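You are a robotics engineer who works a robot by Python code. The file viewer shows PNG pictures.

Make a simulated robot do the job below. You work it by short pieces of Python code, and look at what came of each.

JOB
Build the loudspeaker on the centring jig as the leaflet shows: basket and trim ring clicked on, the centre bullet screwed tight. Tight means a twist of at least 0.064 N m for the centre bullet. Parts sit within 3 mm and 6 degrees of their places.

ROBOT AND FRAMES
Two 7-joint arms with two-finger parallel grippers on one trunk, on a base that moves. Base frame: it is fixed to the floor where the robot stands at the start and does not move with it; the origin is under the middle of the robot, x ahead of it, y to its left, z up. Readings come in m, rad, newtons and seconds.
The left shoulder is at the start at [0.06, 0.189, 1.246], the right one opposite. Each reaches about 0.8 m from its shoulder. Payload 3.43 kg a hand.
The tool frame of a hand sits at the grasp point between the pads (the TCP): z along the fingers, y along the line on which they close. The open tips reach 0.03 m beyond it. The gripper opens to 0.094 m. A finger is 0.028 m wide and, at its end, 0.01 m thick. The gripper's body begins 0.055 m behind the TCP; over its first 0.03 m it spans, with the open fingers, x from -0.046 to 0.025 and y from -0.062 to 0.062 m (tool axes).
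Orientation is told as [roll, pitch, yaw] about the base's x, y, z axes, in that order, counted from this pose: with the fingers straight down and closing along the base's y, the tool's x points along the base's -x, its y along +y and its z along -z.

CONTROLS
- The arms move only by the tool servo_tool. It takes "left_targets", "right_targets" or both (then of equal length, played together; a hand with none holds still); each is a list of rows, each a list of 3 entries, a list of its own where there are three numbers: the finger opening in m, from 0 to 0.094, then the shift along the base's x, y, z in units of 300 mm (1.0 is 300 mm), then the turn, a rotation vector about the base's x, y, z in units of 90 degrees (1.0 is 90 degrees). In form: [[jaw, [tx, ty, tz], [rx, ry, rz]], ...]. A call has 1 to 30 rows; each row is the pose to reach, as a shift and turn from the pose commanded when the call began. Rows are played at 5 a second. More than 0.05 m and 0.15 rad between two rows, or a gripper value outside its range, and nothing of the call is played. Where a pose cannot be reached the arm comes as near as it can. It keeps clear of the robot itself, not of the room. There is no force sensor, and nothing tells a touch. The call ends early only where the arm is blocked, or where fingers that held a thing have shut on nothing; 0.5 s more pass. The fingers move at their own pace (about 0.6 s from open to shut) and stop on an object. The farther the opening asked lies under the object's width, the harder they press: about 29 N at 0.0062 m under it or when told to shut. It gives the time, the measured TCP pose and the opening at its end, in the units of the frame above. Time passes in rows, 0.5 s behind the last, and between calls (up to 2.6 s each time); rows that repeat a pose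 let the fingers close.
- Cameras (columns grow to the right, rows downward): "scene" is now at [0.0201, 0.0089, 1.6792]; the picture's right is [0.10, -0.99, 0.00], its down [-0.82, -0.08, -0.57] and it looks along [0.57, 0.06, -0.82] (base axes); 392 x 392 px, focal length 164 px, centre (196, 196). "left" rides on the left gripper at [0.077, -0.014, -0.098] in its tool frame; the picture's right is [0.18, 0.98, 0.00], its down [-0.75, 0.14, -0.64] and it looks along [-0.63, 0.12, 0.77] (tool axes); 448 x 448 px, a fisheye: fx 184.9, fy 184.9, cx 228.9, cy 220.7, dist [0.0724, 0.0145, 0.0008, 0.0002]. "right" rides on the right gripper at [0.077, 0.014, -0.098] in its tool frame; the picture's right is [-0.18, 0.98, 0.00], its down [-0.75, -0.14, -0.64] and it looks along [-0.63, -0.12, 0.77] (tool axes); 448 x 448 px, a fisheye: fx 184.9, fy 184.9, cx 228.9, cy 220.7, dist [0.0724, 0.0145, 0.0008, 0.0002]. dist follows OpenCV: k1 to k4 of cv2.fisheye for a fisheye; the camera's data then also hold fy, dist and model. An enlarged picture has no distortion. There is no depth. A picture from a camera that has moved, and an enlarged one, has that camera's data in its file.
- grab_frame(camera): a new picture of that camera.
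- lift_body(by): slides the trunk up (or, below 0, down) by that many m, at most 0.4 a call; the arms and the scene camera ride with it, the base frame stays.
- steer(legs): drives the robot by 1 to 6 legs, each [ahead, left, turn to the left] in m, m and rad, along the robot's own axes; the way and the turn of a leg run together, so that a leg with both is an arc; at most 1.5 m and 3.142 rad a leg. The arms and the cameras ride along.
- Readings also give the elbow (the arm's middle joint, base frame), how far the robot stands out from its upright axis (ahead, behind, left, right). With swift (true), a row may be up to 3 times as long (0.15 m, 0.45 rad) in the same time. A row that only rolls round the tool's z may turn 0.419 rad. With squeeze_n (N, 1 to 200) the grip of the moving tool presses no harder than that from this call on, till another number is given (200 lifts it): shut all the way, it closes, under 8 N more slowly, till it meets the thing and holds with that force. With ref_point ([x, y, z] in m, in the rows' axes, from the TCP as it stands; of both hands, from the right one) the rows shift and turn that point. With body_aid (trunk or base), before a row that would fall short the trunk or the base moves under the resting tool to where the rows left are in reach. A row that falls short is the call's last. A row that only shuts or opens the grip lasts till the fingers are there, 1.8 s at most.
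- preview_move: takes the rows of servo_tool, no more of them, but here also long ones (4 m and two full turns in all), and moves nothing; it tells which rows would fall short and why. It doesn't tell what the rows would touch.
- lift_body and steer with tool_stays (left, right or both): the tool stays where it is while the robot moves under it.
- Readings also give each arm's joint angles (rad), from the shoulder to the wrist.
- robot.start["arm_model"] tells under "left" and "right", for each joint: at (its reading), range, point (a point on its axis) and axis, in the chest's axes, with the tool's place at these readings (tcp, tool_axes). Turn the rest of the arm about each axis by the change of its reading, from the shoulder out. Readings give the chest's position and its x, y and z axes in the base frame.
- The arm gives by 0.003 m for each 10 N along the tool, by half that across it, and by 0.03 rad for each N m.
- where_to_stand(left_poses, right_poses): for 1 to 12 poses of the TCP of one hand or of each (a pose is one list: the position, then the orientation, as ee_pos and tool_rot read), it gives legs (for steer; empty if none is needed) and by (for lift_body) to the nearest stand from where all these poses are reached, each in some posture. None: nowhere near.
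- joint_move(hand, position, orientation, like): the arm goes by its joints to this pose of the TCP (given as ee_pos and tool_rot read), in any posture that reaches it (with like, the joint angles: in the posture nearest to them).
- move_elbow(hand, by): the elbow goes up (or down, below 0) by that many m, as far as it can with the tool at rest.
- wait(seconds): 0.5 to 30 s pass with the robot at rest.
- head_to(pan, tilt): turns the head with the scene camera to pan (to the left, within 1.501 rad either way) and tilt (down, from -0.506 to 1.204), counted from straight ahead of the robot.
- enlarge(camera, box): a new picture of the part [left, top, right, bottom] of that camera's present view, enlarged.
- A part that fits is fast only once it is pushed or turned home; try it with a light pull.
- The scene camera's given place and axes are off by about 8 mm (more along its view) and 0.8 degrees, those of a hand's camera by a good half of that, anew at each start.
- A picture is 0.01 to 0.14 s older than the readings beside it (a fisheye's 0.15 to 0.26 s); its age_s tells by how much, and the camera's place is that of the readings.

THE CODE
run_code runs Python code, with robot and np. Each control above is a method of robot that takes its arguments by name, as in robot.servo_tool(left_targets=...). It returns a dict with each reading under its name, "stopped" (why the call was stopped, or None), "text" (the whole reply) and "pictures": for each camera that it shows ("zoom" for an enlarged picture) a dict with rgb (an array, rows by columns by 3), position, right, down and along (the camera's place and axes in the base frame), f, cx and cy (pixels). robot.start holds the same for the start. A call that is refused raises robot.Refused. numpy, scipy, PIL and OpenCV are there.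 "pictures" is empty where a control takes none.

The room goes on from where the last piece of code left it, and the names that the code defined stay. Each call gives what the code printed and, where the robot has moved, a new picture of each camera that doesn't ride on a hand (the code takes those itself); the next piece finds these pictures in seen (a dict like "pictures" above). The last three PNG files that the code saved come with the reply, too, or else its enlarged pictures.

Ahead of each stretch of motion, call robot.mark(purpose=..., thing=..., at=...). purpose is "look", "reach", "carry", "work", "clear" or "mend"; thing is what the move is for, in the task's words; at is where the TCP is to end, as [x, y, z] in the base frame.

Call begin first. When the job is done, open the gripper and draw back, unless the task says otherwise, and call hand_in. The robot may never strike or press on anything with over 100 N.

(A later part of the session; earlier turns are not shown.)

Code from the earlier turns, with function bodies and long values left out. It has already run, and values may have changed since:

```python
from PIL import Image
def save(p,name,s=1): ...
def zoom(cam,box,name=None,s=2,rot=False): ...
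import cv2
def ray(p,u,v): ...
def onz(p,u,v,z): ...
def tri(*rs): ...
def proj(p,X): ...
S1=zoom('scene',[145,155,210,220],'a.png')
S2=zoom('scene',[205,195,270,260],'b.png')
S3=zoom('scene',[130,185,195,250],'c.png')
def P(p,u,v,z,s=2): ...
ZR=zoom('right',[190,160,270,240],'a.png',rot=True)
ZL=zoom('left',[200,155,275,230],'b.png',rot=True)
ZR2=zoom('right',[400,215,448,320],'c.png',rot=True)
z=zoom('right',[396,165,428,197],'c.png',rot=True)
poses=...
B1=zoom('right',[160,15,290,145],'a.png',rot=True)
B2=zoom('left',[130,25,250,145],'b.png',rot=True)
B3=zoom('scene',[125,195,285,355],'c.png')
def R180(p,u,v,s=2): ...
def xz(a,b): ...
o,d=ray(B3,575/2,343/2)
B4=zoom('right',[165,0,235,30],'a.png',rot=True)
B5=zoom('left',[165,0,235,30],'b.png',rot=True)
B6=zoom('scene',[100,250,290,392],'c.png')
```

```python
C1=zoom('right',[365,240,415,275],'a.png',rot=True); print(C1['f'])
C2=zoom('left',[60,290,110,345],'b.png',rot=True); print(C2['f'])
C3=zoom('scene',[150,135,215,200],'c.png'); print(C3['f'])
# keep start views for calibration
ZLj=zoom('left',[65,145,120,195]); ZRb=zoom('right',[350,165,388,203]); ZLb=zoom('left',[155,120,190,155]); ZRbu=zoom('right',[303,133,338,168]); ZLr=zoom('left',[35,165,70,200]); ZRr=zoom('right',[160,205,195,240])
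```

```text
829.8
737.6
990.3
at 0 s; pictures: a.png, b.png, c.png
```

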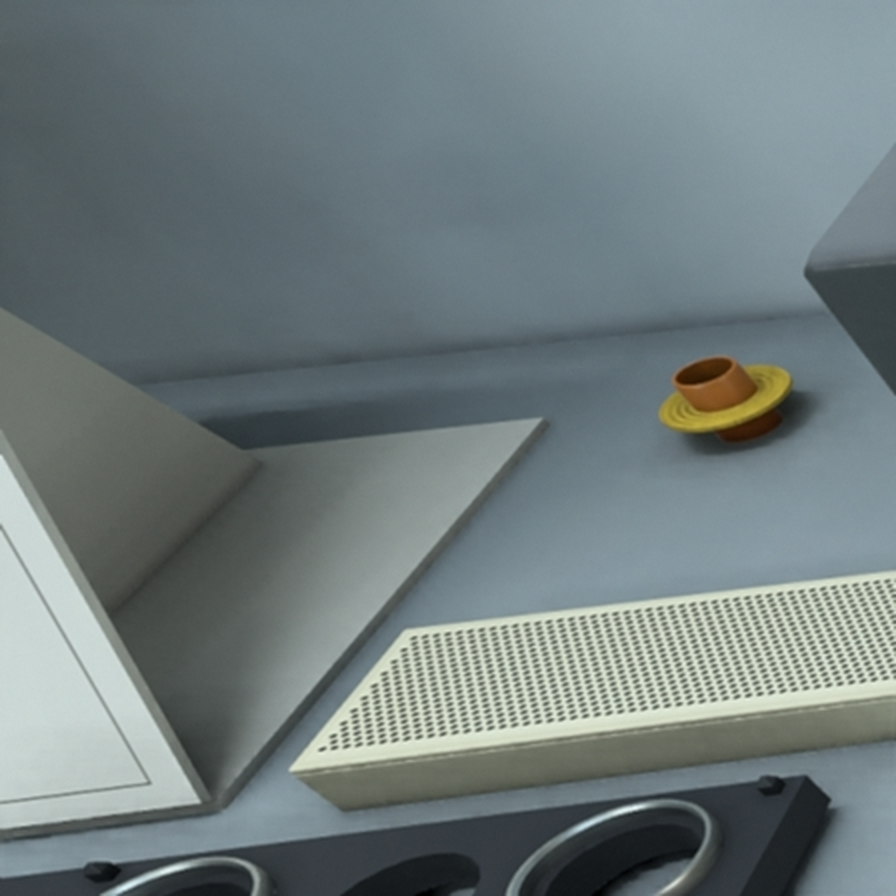

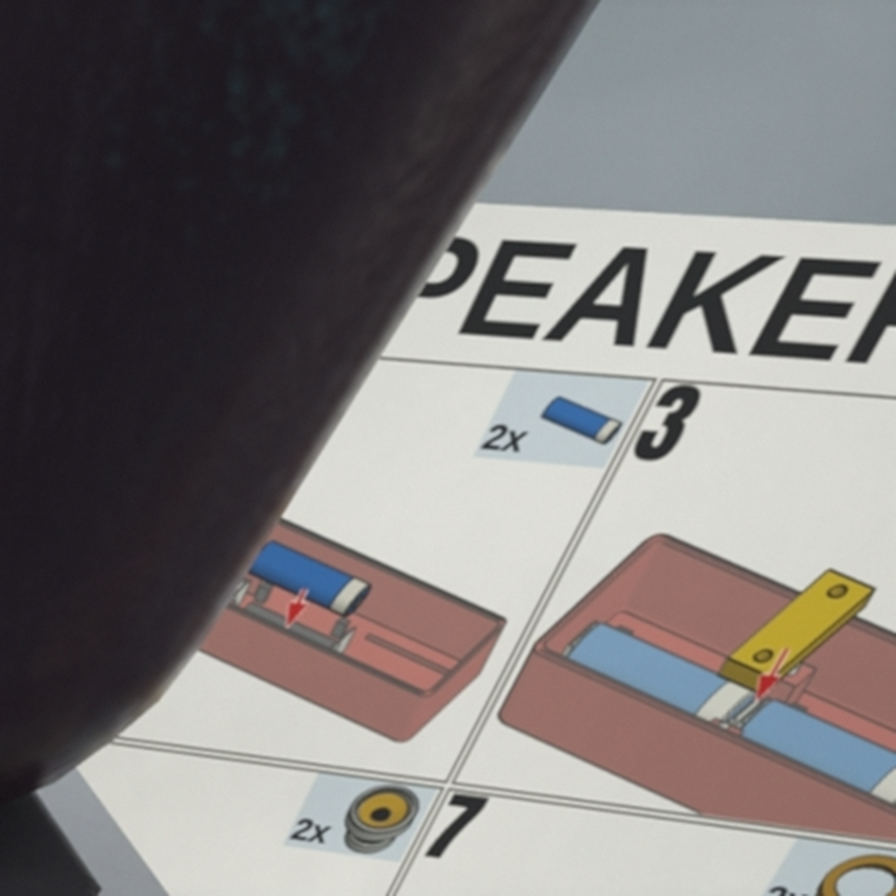

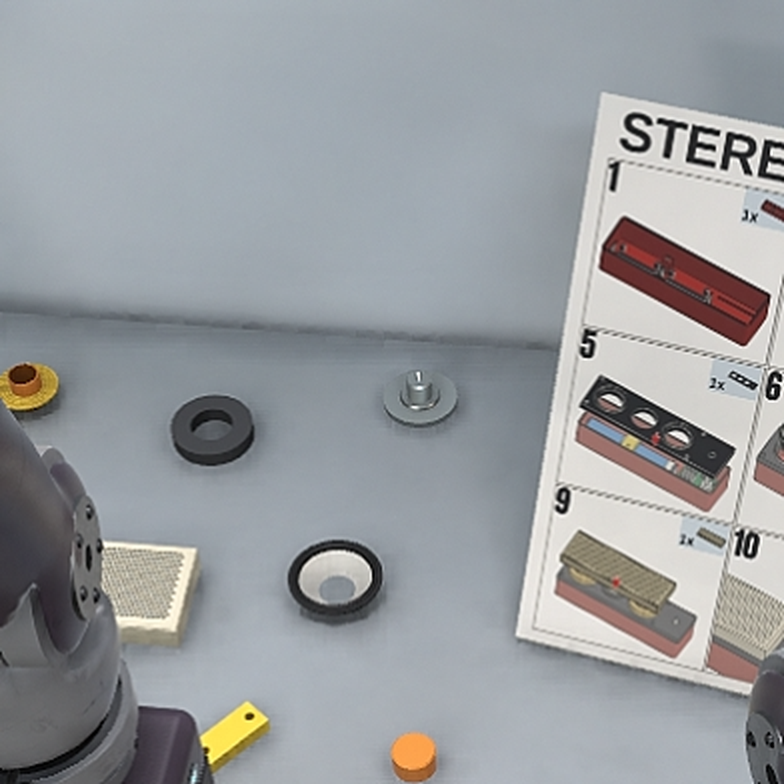

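```python
def RZ(r,z): o,d=r; return o+d*(z-o[2])/d[2]
print('coil top',tri(R180(C1,704,372),ray(C3,24/2,373/2)))
for zt in (0.76,0.77):
    print(zt,'leaf foot',RZ(R180(C1,222,810),zt),RZ(R180(C1,547,422),zt),'wall',RZ(R180(C1,600,338),zt),RZ(ray(C3,200,168),zt), 'st leaf',RZ(ray(C3,258,319),zt))
# stereo leaflet: crossing point of cells 2/3 top
z0=robot.enlarge(camera='scene',box=[190,135,255,200])['pictures']['zoom']; save(z0,'a.png',2)
for poses in ([[0.905,0.185,0.79,0,0,0],[0.905,0.185,0.86,0,0,0],[0.865,0.31,0.79,0,0,0],[0.50,-0.07,0.80,0,0,0],[0.508,0.42,0.79,0,0,0]],[[0.89,0.437,0.80,0,0,0],[0.5,0.26,0.8,0,0,0],[0.50,-0.07,0.82,0,0,0],[0.4,0.123,0.8,0,0,0]]):
    print(robot.where_to_stand(left_poses=poses)['text'])
```

```text
coil top (array([0.8769, 0.4301, 0.7922]), [0.0003886470179070246, 0.000388647017906964])
0.76 leaf foot [0.7122 0.5172 0.76  ] [0.9115 0.5182 0.76  ] wall [0.97   0.5252 0.76  ] [0.9664 0.208  0.76  ] st leaf [0.7248 0.1036 0.76  ]
0.77 leaf foot [0.7    0.5021 0.77  ] [0.8938 0.5031 0.77  ] wall [0.9507 0.5099 0.77  ] [0.9561 0.2058 0.77  ] st leaf [0.7171 0.1026 0.77  ]
legs: [[0.3, 0.0, 0.0], [0.0, 0.0, -0.524]]
by: -0.1
legs: [[0.3, 0.15, 0.0], [0.0, 0.0, -0.262]]
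by: 0.0
at 0 s; pictures: scene, a.png
```

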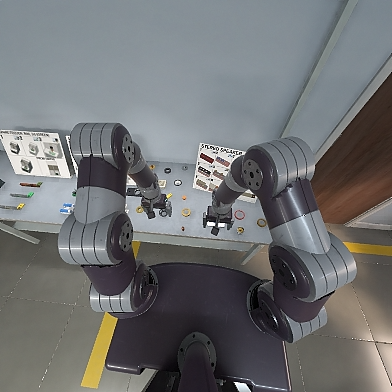

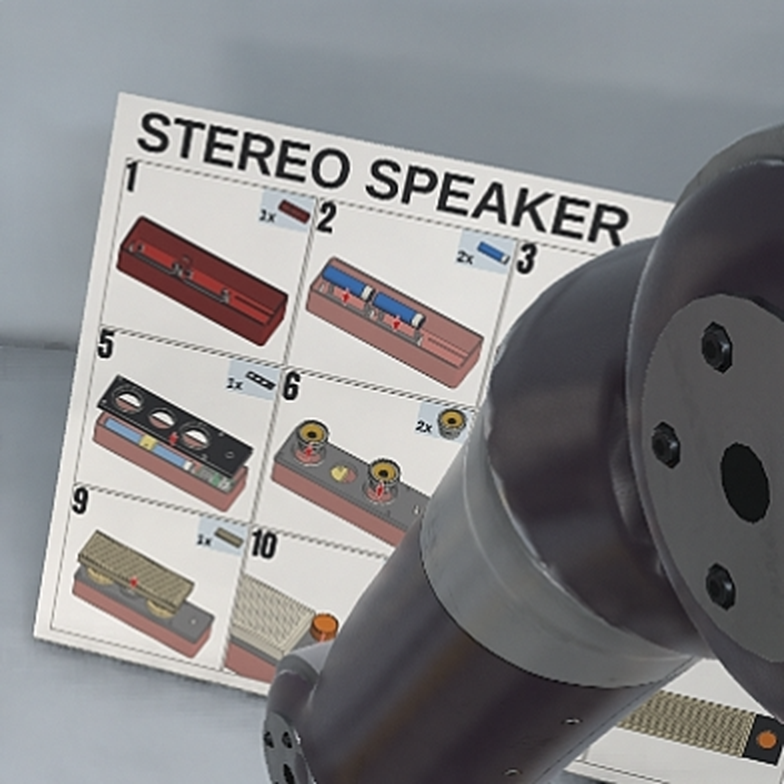

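```python
from scipy.spatial.transform import Rotation as Rot
Q,e=tri(R180(C2,658,379),ray(z0,258,119.5)); print(Q,e)
a=RZ(ray(C3,258,319),0.768); b=P(S2,605,100,0.768)
n=np.cross(b-a,Q-a); n/=np.linalg.norm(n); print(a,b,n)
o,d=ray(z0,60,46); TL=o+d*((a-o)@n)/(d@n); print('top left',TL)
h=np.radians(-30); R=Rot.from_euler('z',h).as_matrix()
c=np.array([0.39,0.25,0])-R@np.array([0.06,0.189,0]); print(c)
for t in ([0.3855,0.2229,0.88],[0.3472,-0.0456,0.88]):
    w=c+R@np.array(t); print(w,(w-a)@n)
# loudspeaker leaflet's top right corner (same tilt)
o,d=R180(ZR2,168,532); print(o+d*(0.51-o[1])/d[1])
```

```text
[ 0.8031 -0.1271  1.0205] [0.006887712995481905, 0.006887712995482091]
[0.7186 0.1028 0.768 ] [ 0.6337 -0.3189  0.768 ] [-0.8742  0.1761  0.4526]
top left [0.8557 0.0702 1.0455]
[0.2435 0.1163 0.    ]
[0.6888 0.1166 0.88  ] 0.07915402974413031
[ 0.5214 -0.0968  0.88  ] 0.1879350609881071
[0.8566 0.51   1.0385]
at 0 s; pictures: none, as the robot has not moved
```

```python
def arc(dx,dy,th):
    if abs(th)<1e-6: return [float(dx),float(dy),0.]
    M=np.array([[np.sin(th),-(1-np.cos(th))],[1-np.cos(th),np.sin(th)]])/th
    a=np.linalg.solve(M,[dx,dy]); return [float(a[0]),float(a[1]),float(th)]
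robot.mark(purpose='reach',thing='back plate',at=[0.689,0.117,1.02])
r=robot.steer(legs=[arc(0.2435,0.1163,h)]); print(r['text']); ST=r
l1=robot.grab_frame(camera='left')['pictures']['left']; 
r1=robot.grab_frame(camera='right')['pictures']['right']
def saver(p,name,s=2):
    im=Image.fromarray(p['rgb'].astype('uint8')).rotate(180); im.resize((im.width*s,im.height*s),Image.LANCZOS).save(name)
saver(l1,'l.png');saver(r1,'r.png')
```

```text
time: 2.4
left_ee_pos: [0.6908, 0.1141, 1.0213]
left_tool_rot: [0.0, 0.004, -0.528]
left_finger_gap: 0.0941
left_joint angles: [0.105, 0.384, 0.471, 1.943, 0.002, 0.347, -0.106]
left_elbow: [0.5766, 0.1654, 1.4727]
right_ee_pos: [0.5217, -0.0995, 1.025]
right_tool_rot: [-0.002, 0.003, -0.53]
right_finger_gap: 0.0941
right_joint angles: [-0.463, 0.386, 0.44, 1.988, 0.0, 0.328, 0.464]
right_elbow: [0.4016, -0.09, 1.4765]
trunk travel left (down, up): [-0.818, 0.172]
robot x, y, heading: [0.2485, 0.1154, -0.529]
stands out: [0.433, 0.258, 0.286, 0.276]
chest position: [0.248, 0.1153, 1.2457]
chest axes: [[0.8639, -0.5037, -0.0025], [0.5037, 0.8639, -0.001], [0.0027, -0.0004, 1.0]]
head pan, tilt: [0.103, 0.96]
at 2 s; pictures: scene, l.png, r.png
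```

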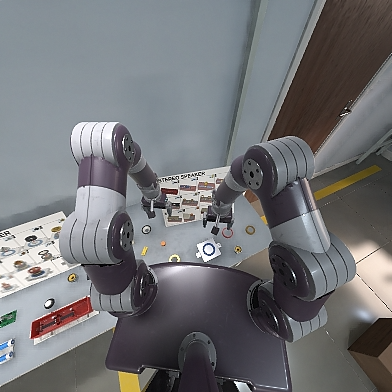

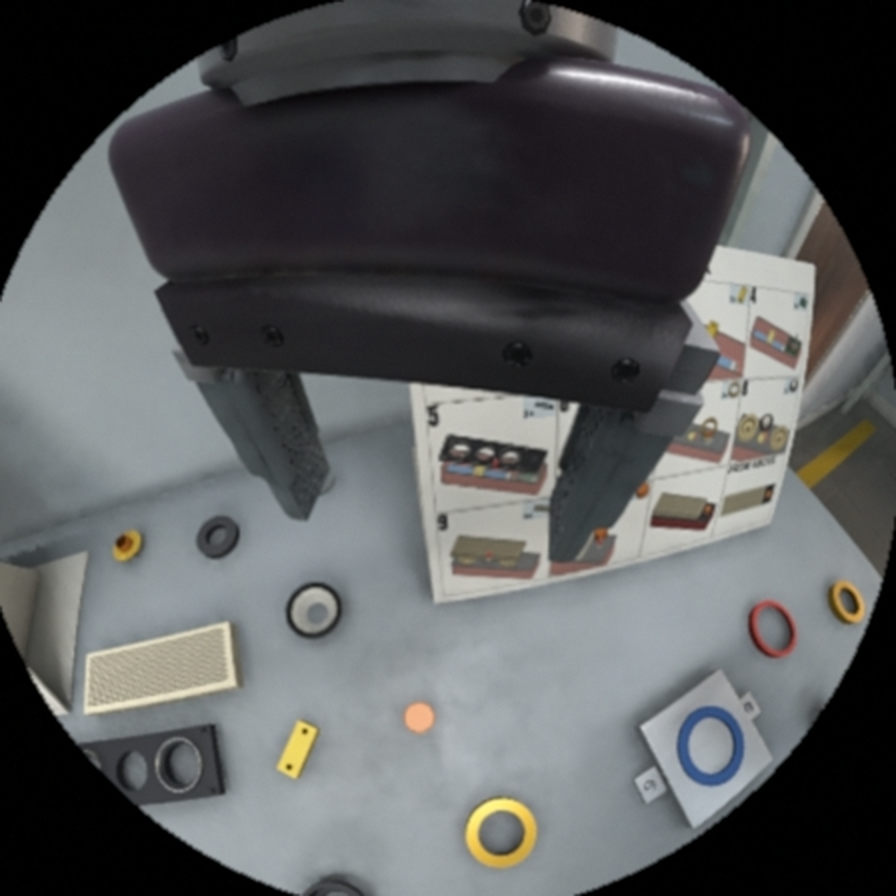

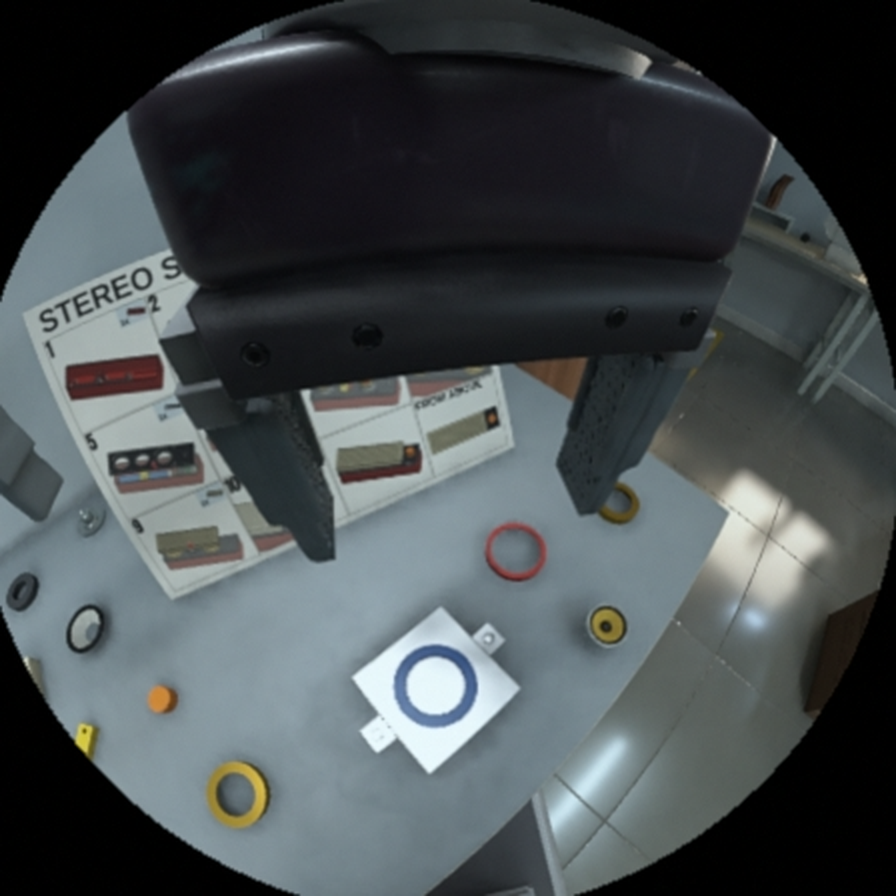

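```python
z=zoom('scene',[0,210,85,300],'a.png',s=2.5);print(z['f'])
z=zoom('scene',[0,222,50,272],'b.png',s=2.5);print(z['f'])
z=zoom('scene',[0,255,56,300],'c.png',s=2.5);print(z['f'])
```

```text
715.2
1287.4
1149.5
at 2 s; pictures: a.png, b.png, c.png
```

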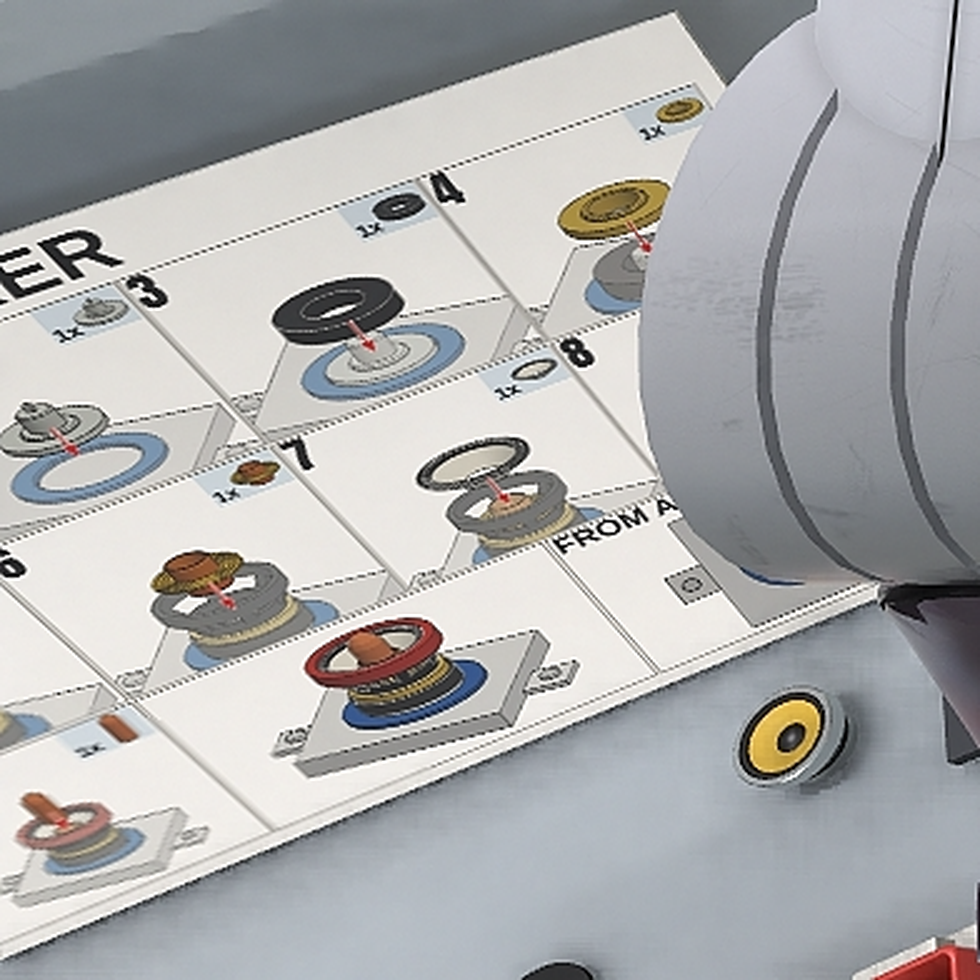

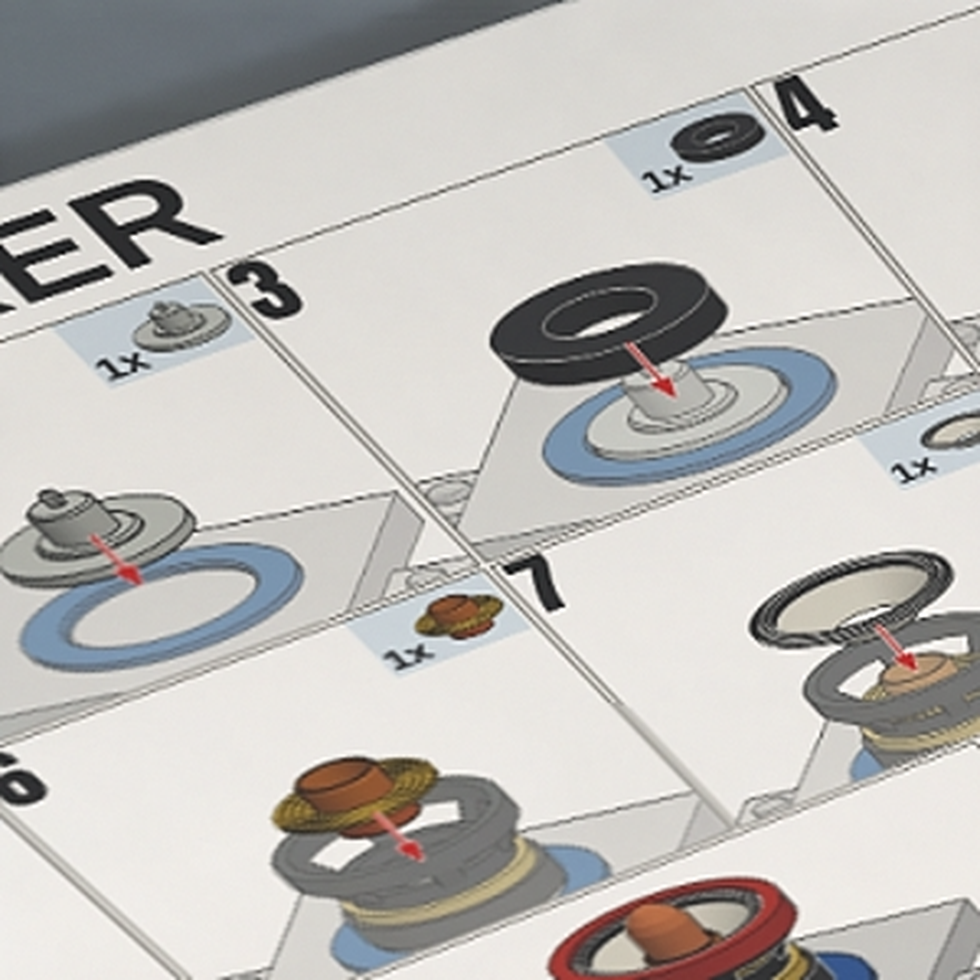

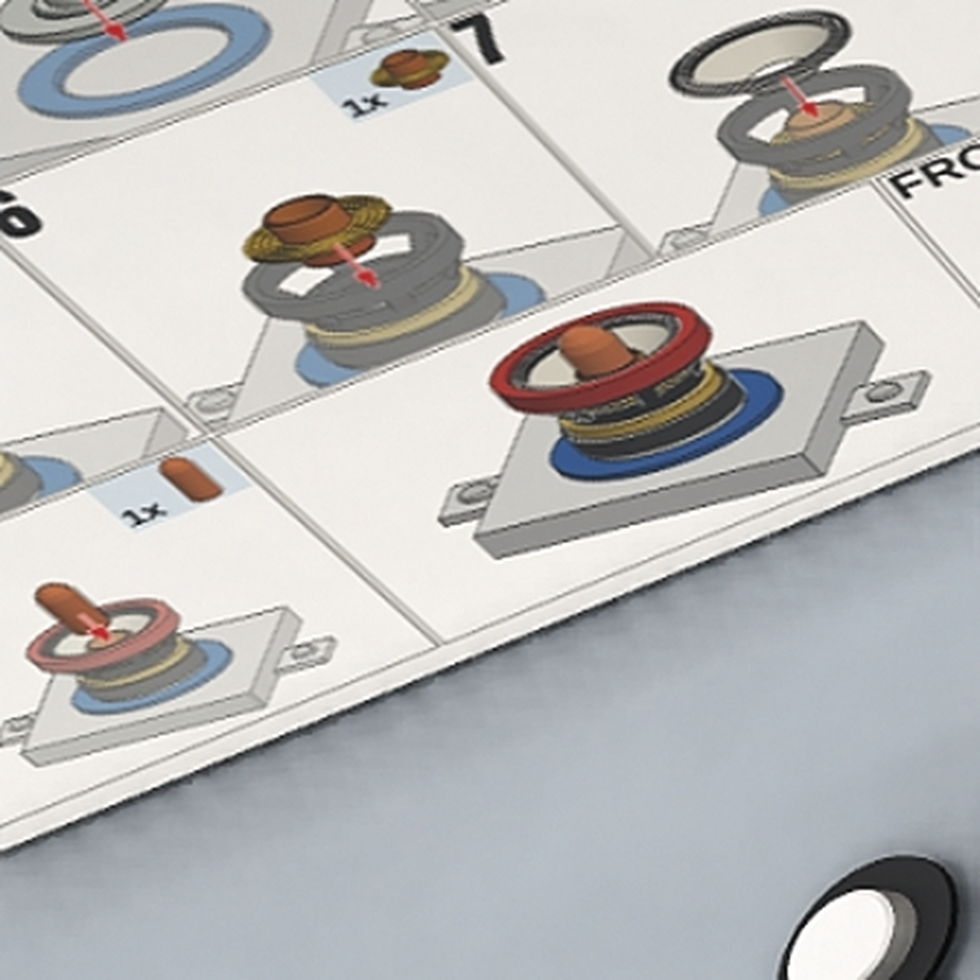

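```python
from PIL import ImageDraw
VIEW=1
def frame(cam): return robot.grab_frame(camera=cam)['pictures'][cam]
def look(cam,X,half,fr=None):
    fr=fr or frame(cam); X=np.array(X,float)
    pts=[X+half*np.array([np.cos(a),np.sin(a),s]) for a in np.arange(0,6.28,.4) for s in(-.25,.25)]
    uv=proj(fr,np.array(pts)); c=(uv.min(0)+uv.max(0))/2; hw=max((uv.max(0)-uv.min(0)).max()/2,10)
    n=fr['rgb'].shape[0]
    box=[max(0,c[0]-hw),max(0,c[1]-hw),min(n,c[0]+hw),min(n,c[1]+hw)]
    z=dict(robot.enlarge(camera=cam,box=[int(round(b)) for b in box])['pictures']['zoom']); z['cam']=cam; z['view']=VIEW
    return z
def sheet(ps,name,cols=3,sz=448,ov=None):
    rows=(len(ps)+cols-1)//cols; S=Image.new('RGB',(cols*sz,rows*sz))
    for i,p in enumerate(ps):
        im=Image.fromarray(p['rgb'].astype('uint8')); k=sz/im.width; im=im.resize((sz,sz),Image.LANCZOS)
        dr=ImageDraw.Draw(im)
        for uv,col in p.get('ov',[]):
            for u,v in uv: dr.ellipse([u*k-.8,v*k-.8,u*k+.8,v*k+.8],fill=col)
        if p.get('cam')!='scene': im=im.rotate(180)
        S.paste(im,((i%cols)*sz,(i//cols)*sz))
    S.save(name)
W=dict(jig=[0.498,-0.071,0.782],trim=[0.537,-0.213,0.772],cone=[0.742,0.213,0.775],mag=[0.862,0.311,0.772],coil=[0.878,0.43,0.78],back=[0.903,0.185,0.772],yr=[0.525,0.115,0.772],basket=[0.497,0.26,0.78],top=[0.508,0.419,0.768],bullet=[0.402,0.123,0.785])
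V1={}
for cam,names in (('left',['jig','trim','cone','mag','coil','yr']),('right',['jig','trim','cone','back','yr']),('scene',['jig'])):
    for n_ in names: V1[cam,n_]=look(cam,W[n_],0.085 if n_=='jig' else 0.045)
ps=list(V1.values()); sheet(ps[:6],'a.png'); sheet(ps[6:],'b.png')
print([(k,p['f']) for k,p in V1.items()])
```

```text
[(('left', 'jig'), 275.0), (('left', 'trim'), 777.1), (('left', 'cone'), 1310.5), (('left', 'mag'), 1495.3), (('left', 'coil'), 1134.6), (('left', 'yr'), 576.1), (('right', 'jig'), 554.5), (('right', 'trim'), 1671.2), (('right', 'cone'), 722.5), (('right', 'back'), 1140.1), (('right', 'yr'), 589.9), (('scene', 'jig'), 1950.7)]
at 2 s; pictures: a.png, b.png
```

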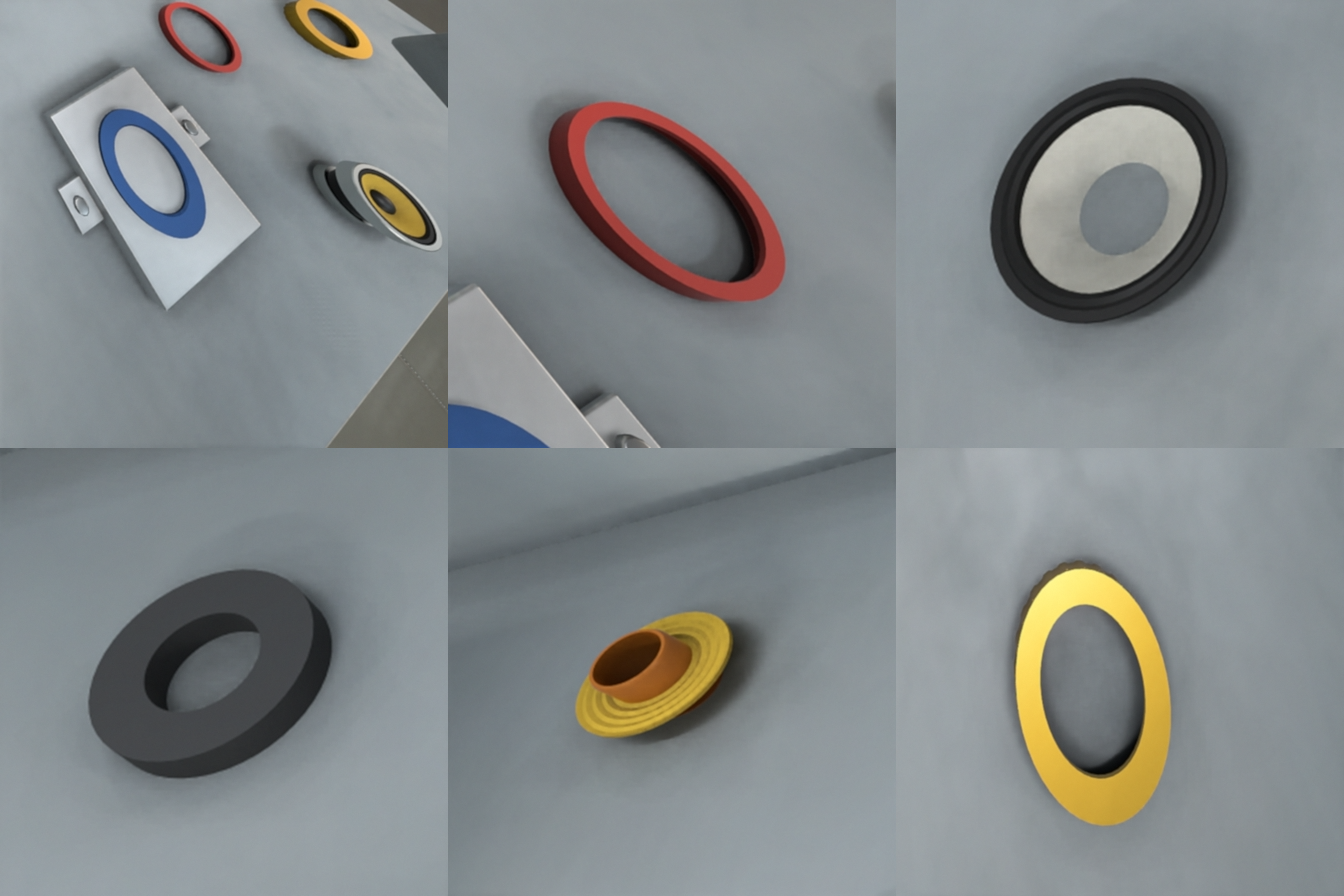

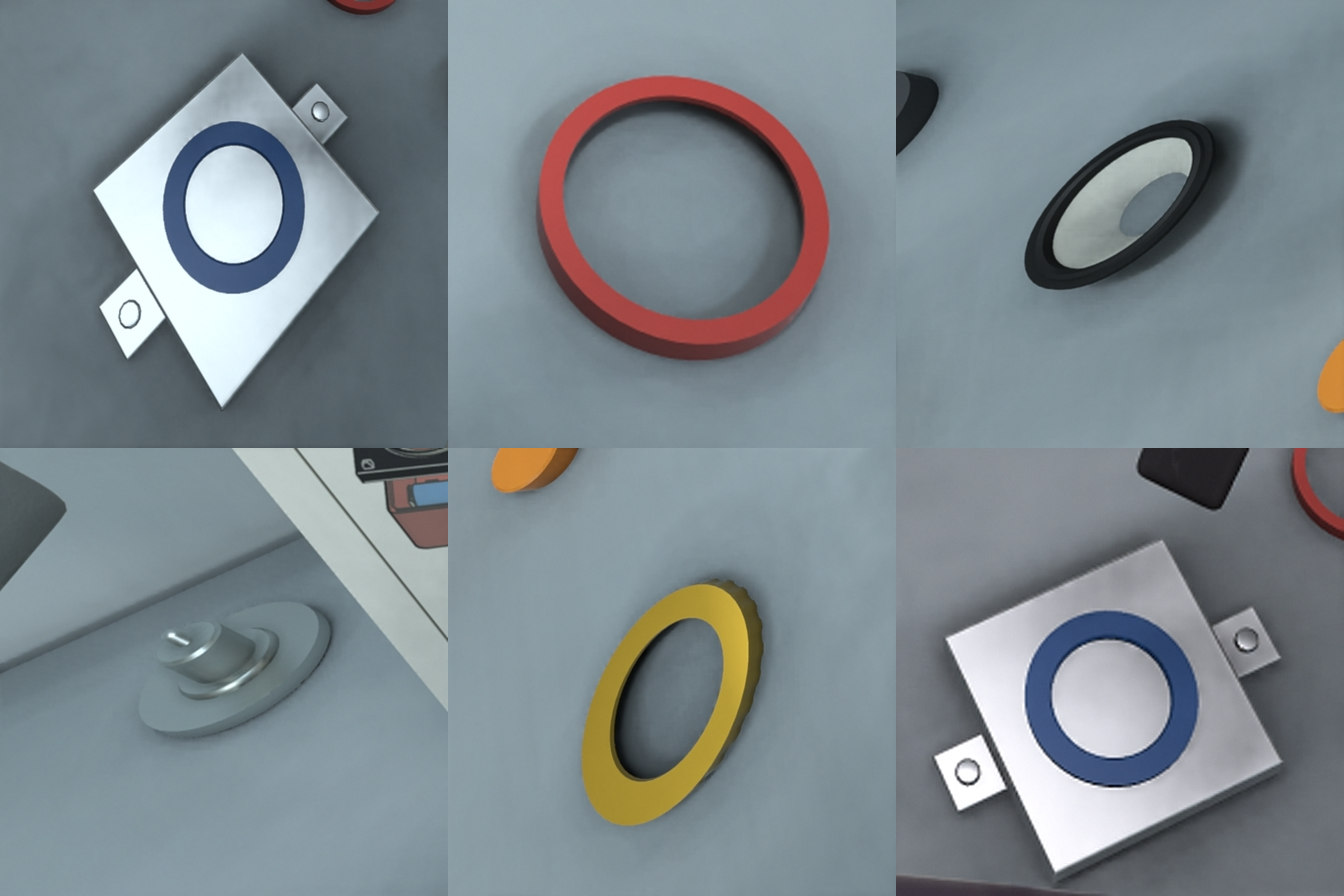

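```python
from scipy.optimize import least_squares
from scipy.ndimage import map_coordinates, gaussian_filter
def score(rgb,kind):
    f=rgb.astype(float); R_,G,B=f[...,0],f[...,1],f[...,2]; s=R_+G+B+30
    return dict(blue=(B-R_)/s-0.15,red=(R_-G)/s-0.12,yellow=(R_-B)/s-0.10,dark=(np.median(s)*0.66-s)/255)[kind]
def outline(p,kind,X,n=72,win=3.0):
    sc=gaussian_filter(score(p['rgb'],kind),0.8); m=(sc>0).astype('uint8')
    cs,_=cv2.findContours(m,cv2.RETR_EXTERNAL,cv2.CHAIN_APPROX_NONE); uv=proj(p,np.array(X))[0]
    cs=[c for c in cs if len(c)>40]
    c=max(cs,key=lambda c:cv2.pointPolygonTest(c,(float(uv[0]),float(uv[1])),True))[:,0].astype(float)
    out=[]; f=p['rgb'].astype(float); t=np.arange(-win,win+.01,.1)
    for i in np.linspace(0,len(c),n,endpoint=False).astype(int):
        tg=c[(i+4)%len(c)]-c[i-4]; tg/=np.linalg.norm(tg)+1e-9; nr=np.array([tg[1],-tg[0]])
        g=gradprof(f,c[i],nr,t); out.append(c[i]+nr*peak(t,g)+0.5)
    return np.array(out)
def gradprof(f,c,nr,t,signed=False):
    tg=np.array([-nr[1],nr[0]]); pr=0
    for s in(-1.5,-.75,0,.75,1.5):
        q=c+s*tg+t[:,None]*nr
        pr=pr+np.stack([map_coordinates(f[...,k],[q[:,1],q[:,0]],order=1,mode='nearest') for k in range(3)],1)/5
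    from scipy.ndimage import gaussian_filter1d
    d=gaussian_filter1d(pr,0.7/(t[1]-t[0]),axis=0,order=1,mode='nearest')/(t[1]-t[0])
    return d if signed else np.linalg.norm(d,axis=1)
def peak(t,g): return t[np.argmax(g)]
for p in (ZR,ZRb,ZRbu,ZRr,C1): p['cam']='right';p['view']=0
for p in (ZL,ZLj,ZLb,ZLr): p['cam']='left';p['view']=0
for p in (S1,S2,S3): p['cam']='scene';p['view']=0
KIND=dict(jig='blue',trim='red',yr='yellow',mag='dark',cone='dark')
OBS=[]
def addobs(p,n_):
    uv=outline(p,KIND[n_],W[n_]); p.setdefault('ov',[]).append((uv,'lime')); OBS.append((p,n_,uv))
for p,n_ in [(ZR,'jig'),(ZLj,'jig'),(ZRr,'trim'),(ZLr,'trim'),(S1,'mag'),(S1,'cone'),(S1,'yr'),(S2,'trim')]+[(p,k[1]) for k,p in V1.items() if k[1] in KIND]: addobs(p,n_)
sheet([ZR,ZLj,ZRr,ZLr,S1,S2],'a.png'); sheet([p for k,p in V1.items() if k[1] in KIND][:9],'b.png')
```

```text
at 2 s; pictures: a.png, b.png
```

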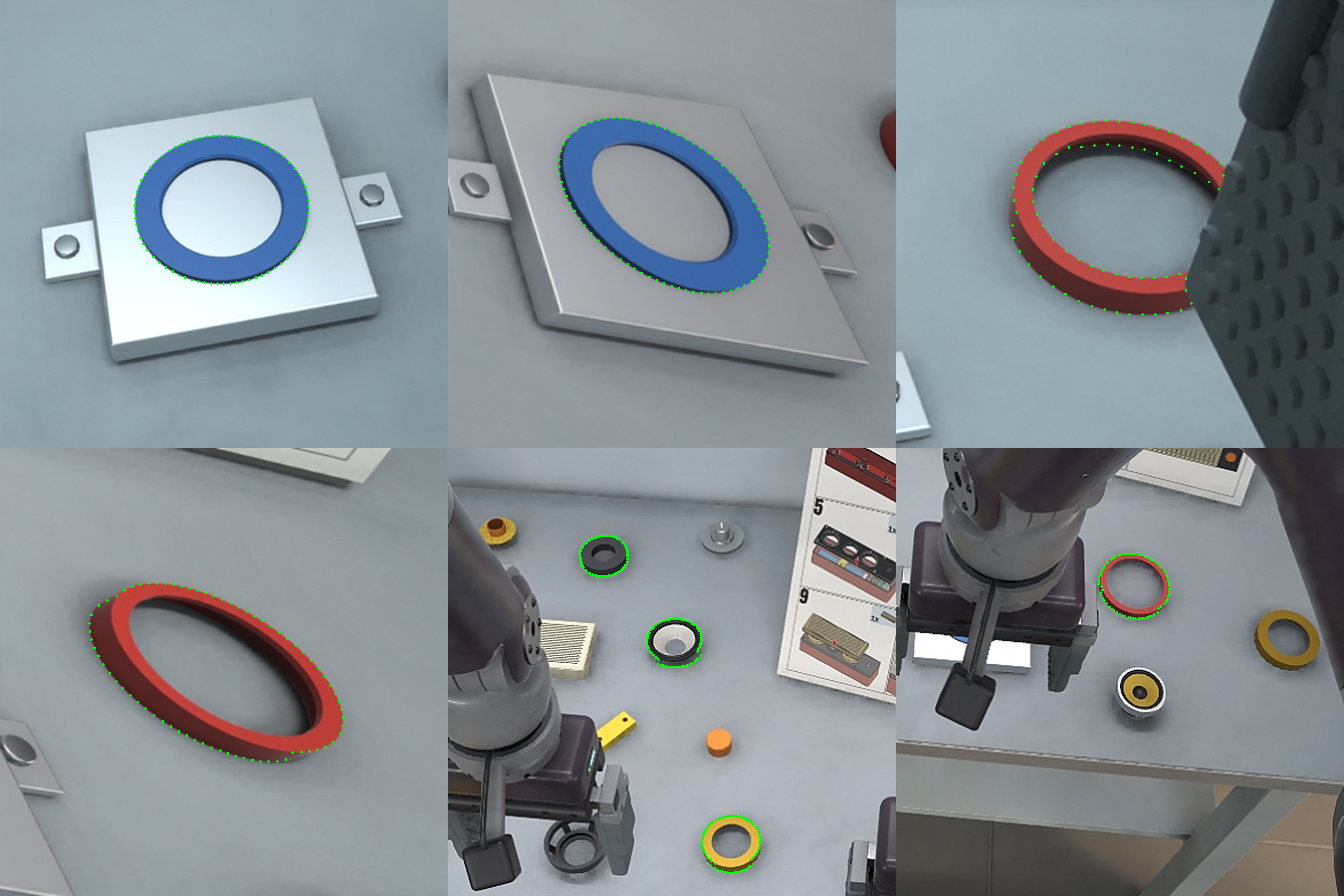

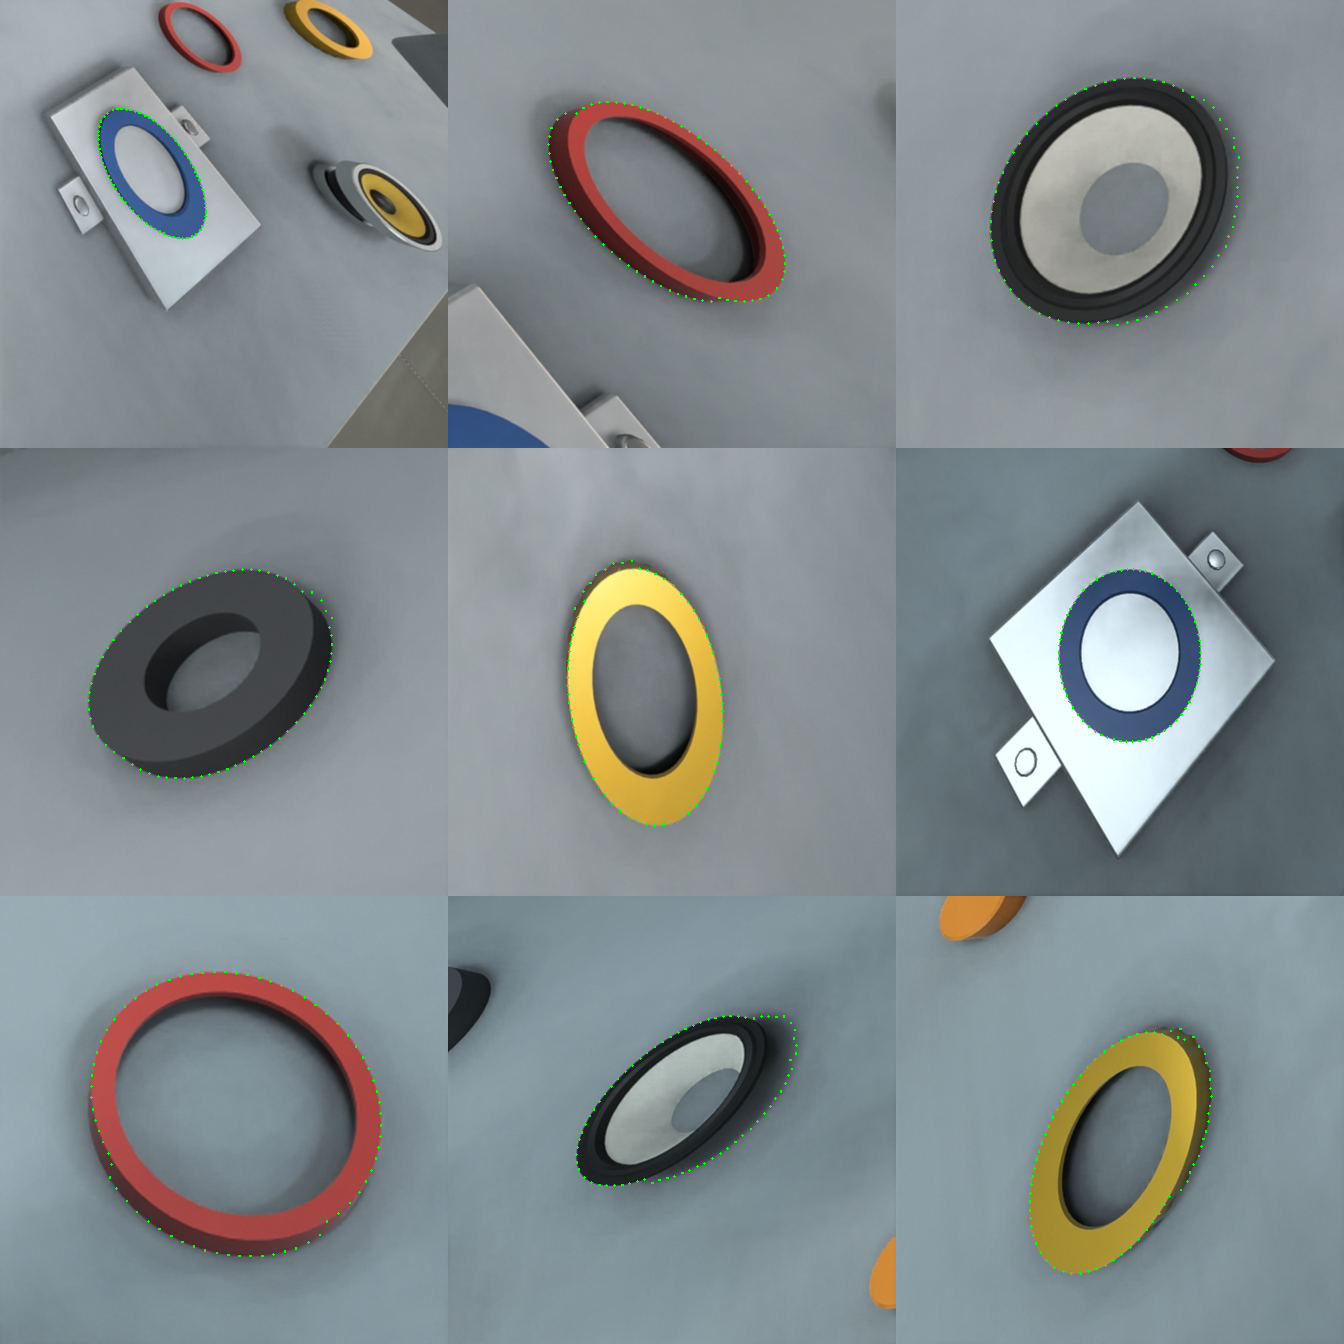

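```python
_score=score
def score(rgb,kind):
    if kind=='white':
        g=rgb.astype(float).sum(2); m=(g>0.55*np.median(g)).astype('uint8')
        n,lab=cv2.connectedComponents(m); bg=np.unique(np.r_[lab[0],lab[-1],lab[:,0],lab[:,-1]])
        return np.where(np.isin(lab,bg)|(lab==0),-1.,1.)
    return _score(rgb,kind)
KIND['cone']='white'
OBS=[o for o in OBS if o[1]!='cone']
for p in (S1,V1['left','cone'],V1['right','cone']): addobs(p,'cone')
CAL={c:np.zeros(6) for c in('left','right','scene')}
POSE={}
def cam_RT(p,cal=None,pose=None):
    Rm=np.stack([p['right'],p['down'],p['along']],1); U,_,Vt=np.linalg.svd(Rm); Rm=U@Vt
    c=CAL[p['cam']] if cal is None else cal
    o=np.array(p['position'])+Rm@c[:3]; Rm=Rm@Rot.from_rotvec(c[3:]).as_matrix()
    e=POSE.get((p['cam'],p['view'])) if pose is None else pose
    if e is not None: o=o+e[:3]; Rm=Rot.from_rotvec(e[3:]).as_matrix()@Rm
    return o,Rm
def dirs(p,uv,Rm):
    uv=np.atleast_2d(uv); d=np.c_[(uv[:,0]-p['cx'])/p['f'],(uv[:,1]-p['cy'])/p['f'],np.ones(len(uv))]@Rm.T
    return d/np.linalg.norm(d,axis=1)[:,None]
def cproj(p,X):
    o,Rm=cam_RT(p); c=(np.atleast_2d(X)-o)@Rm; return np.c_[p['cx']+p['f']*c[:,0]/c[:,2],p['cy']+p['f']*c[:,1]/c[:,2]]
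def silres(o,d,m):
    x,y,z,r,h=m; s=d[:,:2]/d[:,2:]; q=o[:2]-np.array([x,y])
    zz=np.clip(o[2]-(s@q)/((s*s).sum(1)+1e-12),z-abs(h),z)
    return np.linalg.norm(q+s*(zz-o[2])[:,None],axis=1)-r
M=dict(jig=[0.498,-0.071,0.782,0.036,0.003],trim=[0.537,-0.213,0.772,0.034,0.009],yr=[0.525,0.115,0.772,0.03,0.008],mag=[0.862,0.311,0.772,0.025,0.01],cone=[0.742,0.213,0.775,0.021,0.0])
def BA(sp=0.0004,sr=0.001,verbose=True):
    names=sorted({o[1] for o in OBS}); views=sorted({(o[0]['cam'],o[0]['view']) for o in OBS}); cams=list(CAL)
    x0=np.concatenate([CAL[c] for c in cams]+[POSE.get(v,np.zeros(6)) for v in views]+[M[n] for n in names])
    def un(x):
        k=6*len(cams); k2=k+6*len(views)
        return {c:x[6*i:6*i+6] for i,c in enumerate(cams)},{v:x[k+6*i:k+6*i+6] for i,v in enumerate(views)},{n:x[k2+5*i:k2+5*i+5] for i,n in enumerate(names)}
    def f(x,sc):
        C,Pz,Mm=un(x); out=[]
        for p,n,uv in OBS:
            o,Rm=cam_RT(p,C[p['cam']],Pz[p['cam'],p['view']]); e=silres(o,dirs(p,uv,Rm),Mm[n])
            s=sc*(3 if p['cam']=='scene' else 1)
            out.append(np.sign(e)*np.sqrt(np.log1p((e/s)**2))*sc/0.0004)
        for c in cams: out.append(C[c]/(np.array([.004]*3+[.007]*3)*(2 if c=='scene' else 1)))
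        for v in views: out.append(Pz[v]/np.array([sp]*3+[sr]*3))
        if 'cone' in Mm: out.append([Mm['cone'][4]/1e-4])
        return np.concatenate(out)
    for sc in ((0.005,0.001,0.0002) if not POSE else (0.001,0.0002)):
        s=least_squares(f,x0,args=(sc,),x_scale=0.001,max_nfev=15); x0=s.x
    C,Pz,Mm=un(x0); CAL.update(C);POSE.update(Pz);M.update(Mm)
    sd=un(np.sqrt(np.diag(np.linalg.pinv(s.jac.T@s.jac))))
    if verbose:
        for c in cams: print(c,C[c]*1000,'+-',(sd[0][c]*1000).round(1))
        for v in views: print(v,(Pz[v]*1000).round(2))
        for n in names: print(n,Mm[n],(sd[2][n]*1000).round(1))
import time;t0=time.time();BA();print(time.time()-t0)
```

```text
left [-3.4601  1.3489 -1.3446  4.7456  5.3992  6.6125] +- [3.  2.4 2.5 1.7 3.1 3.2]
right [ 2.897  -1.258   2.046  -4.8034 11.0027  0.5923] +- [1.9 2.2 2.3 2.3 3.  3.2]
scene [-4.3753 -8.9684  3.4849 -1.7315 -0.0909 -8.5825] +- [3.9 3.4 4.  3.  4.1 3.5]
('left', 0) [-0.32  0.27 -0.11  0.26  0.38 -0.55]
('left', 1) [ 0.13 -0.43  0.13 -0.23 -0.16  0.51]
('right', 0) [ 0.41 -0.14 -0.18 -0.32 -0.49  0.57]
('right', 1) [-0.27  0.34  0.16  0.59  0.07 -0.44]
('scene', 0) [-0.08 -0.06 -0.01 -0.45  0.58 -0.12]
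('scene', 1) [ 0.13  0.01  0.01  0.07 -0.71  0.16]
cone [0.7402 0.215  0.7906 0.021  0.    ] [3.2 3.6 3.5 0.1 0.1]
jig [ 0.4923 -0.0628  0.7967  0.0341  0.0031] [1.6 1.9 3.5 0.2 0.2]
mag [0.8518 0.3113 0.7896 0.025  0.0097] [4.  4.3 3.8 0.2 0.4]
trim [ 0.5367 -0.2054  0.7887  0.0303  0.009 ] [1.5 1.4 3.7 0.2 0.2]
yr [ 0.5167  0.124   0.791   0.0261 -0.0107] [2.2 2.8 3.4 0.2 0.5]
2.987304210662842
at 2 s; pictures: none, as the robot has not moved
```

```python
R0=np.diag([-1.,1,-1])
def toolR(rot): return Rot.from_euler('xyz',rot).as_matrix()@R0
def tcp(h,st=None):
    st=st or ST; return np.array(st[h+'_ee_pos']),toolR(st[h+'_tool_rot'])
F1={}
for hnd in('left','right'):
    t,Rt=tcp(hnd)
    for sg in(1,-1):
        p=look(hnd,t+Rt@np.array([0,sg*0.047,0.018]),0.022); F1[hnd,sg]=p
        p['ov']=[(cproj(p,np.array([t+Rt@np.array([x,sg*0.047,0.03]) for x in np.linspace(-.014,.014,15)])),'lime'),(cproj(p,np.array([t+Rt@np.array([0,sg*0.047,x]) for x in np.linspace(0,.03,16)])),'red')]
sheet(list(F1.values()),'a.png',cols=2,sz=672)
t,Rt=tcp('left'); p=look('right',t+Rt@np.array([0,-0.05,0.01]),0.04); 
p2=look('scene',t+Rt@np.array([0,0,-0.06]),0.12)
sheet([p,p2],'b.png',cols=2,sz=672)
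def cray(p,u,v):
    o,Rm=cam_RT(p); return o,dirs(p,[u,v],Rm)[0]
def sray(p,u,v,sz=448):
    n=p['rgb'].shape[0];k=n/sz; u=(u%sz)*k; v=(v%sz)*k
    return cray(p,u,v) if p['cam']=='scene' else cray(p,n-u,n-v)
print('wall',RZ(sray(V1['right','back'],150,603),.78),RZ(sray(V1['left','coil'],670,502),.78),RZ(cray(S1,240,49),.78))
print('back stud',tri(sray(V1['right','back'],170,634),cray(S1,240,66)))
```

```text
wall [0.9491 0.2127 0.78  ] [0.9476 0.4547 0.78  ] [0.9497 0.1974 0.78  ]
back stud (array([0.8929, 0.1877, 0.8068]), [0.00013237189102866402, 0.00013237189102835185])
at 2 s; pictures: a.png, b.png
```

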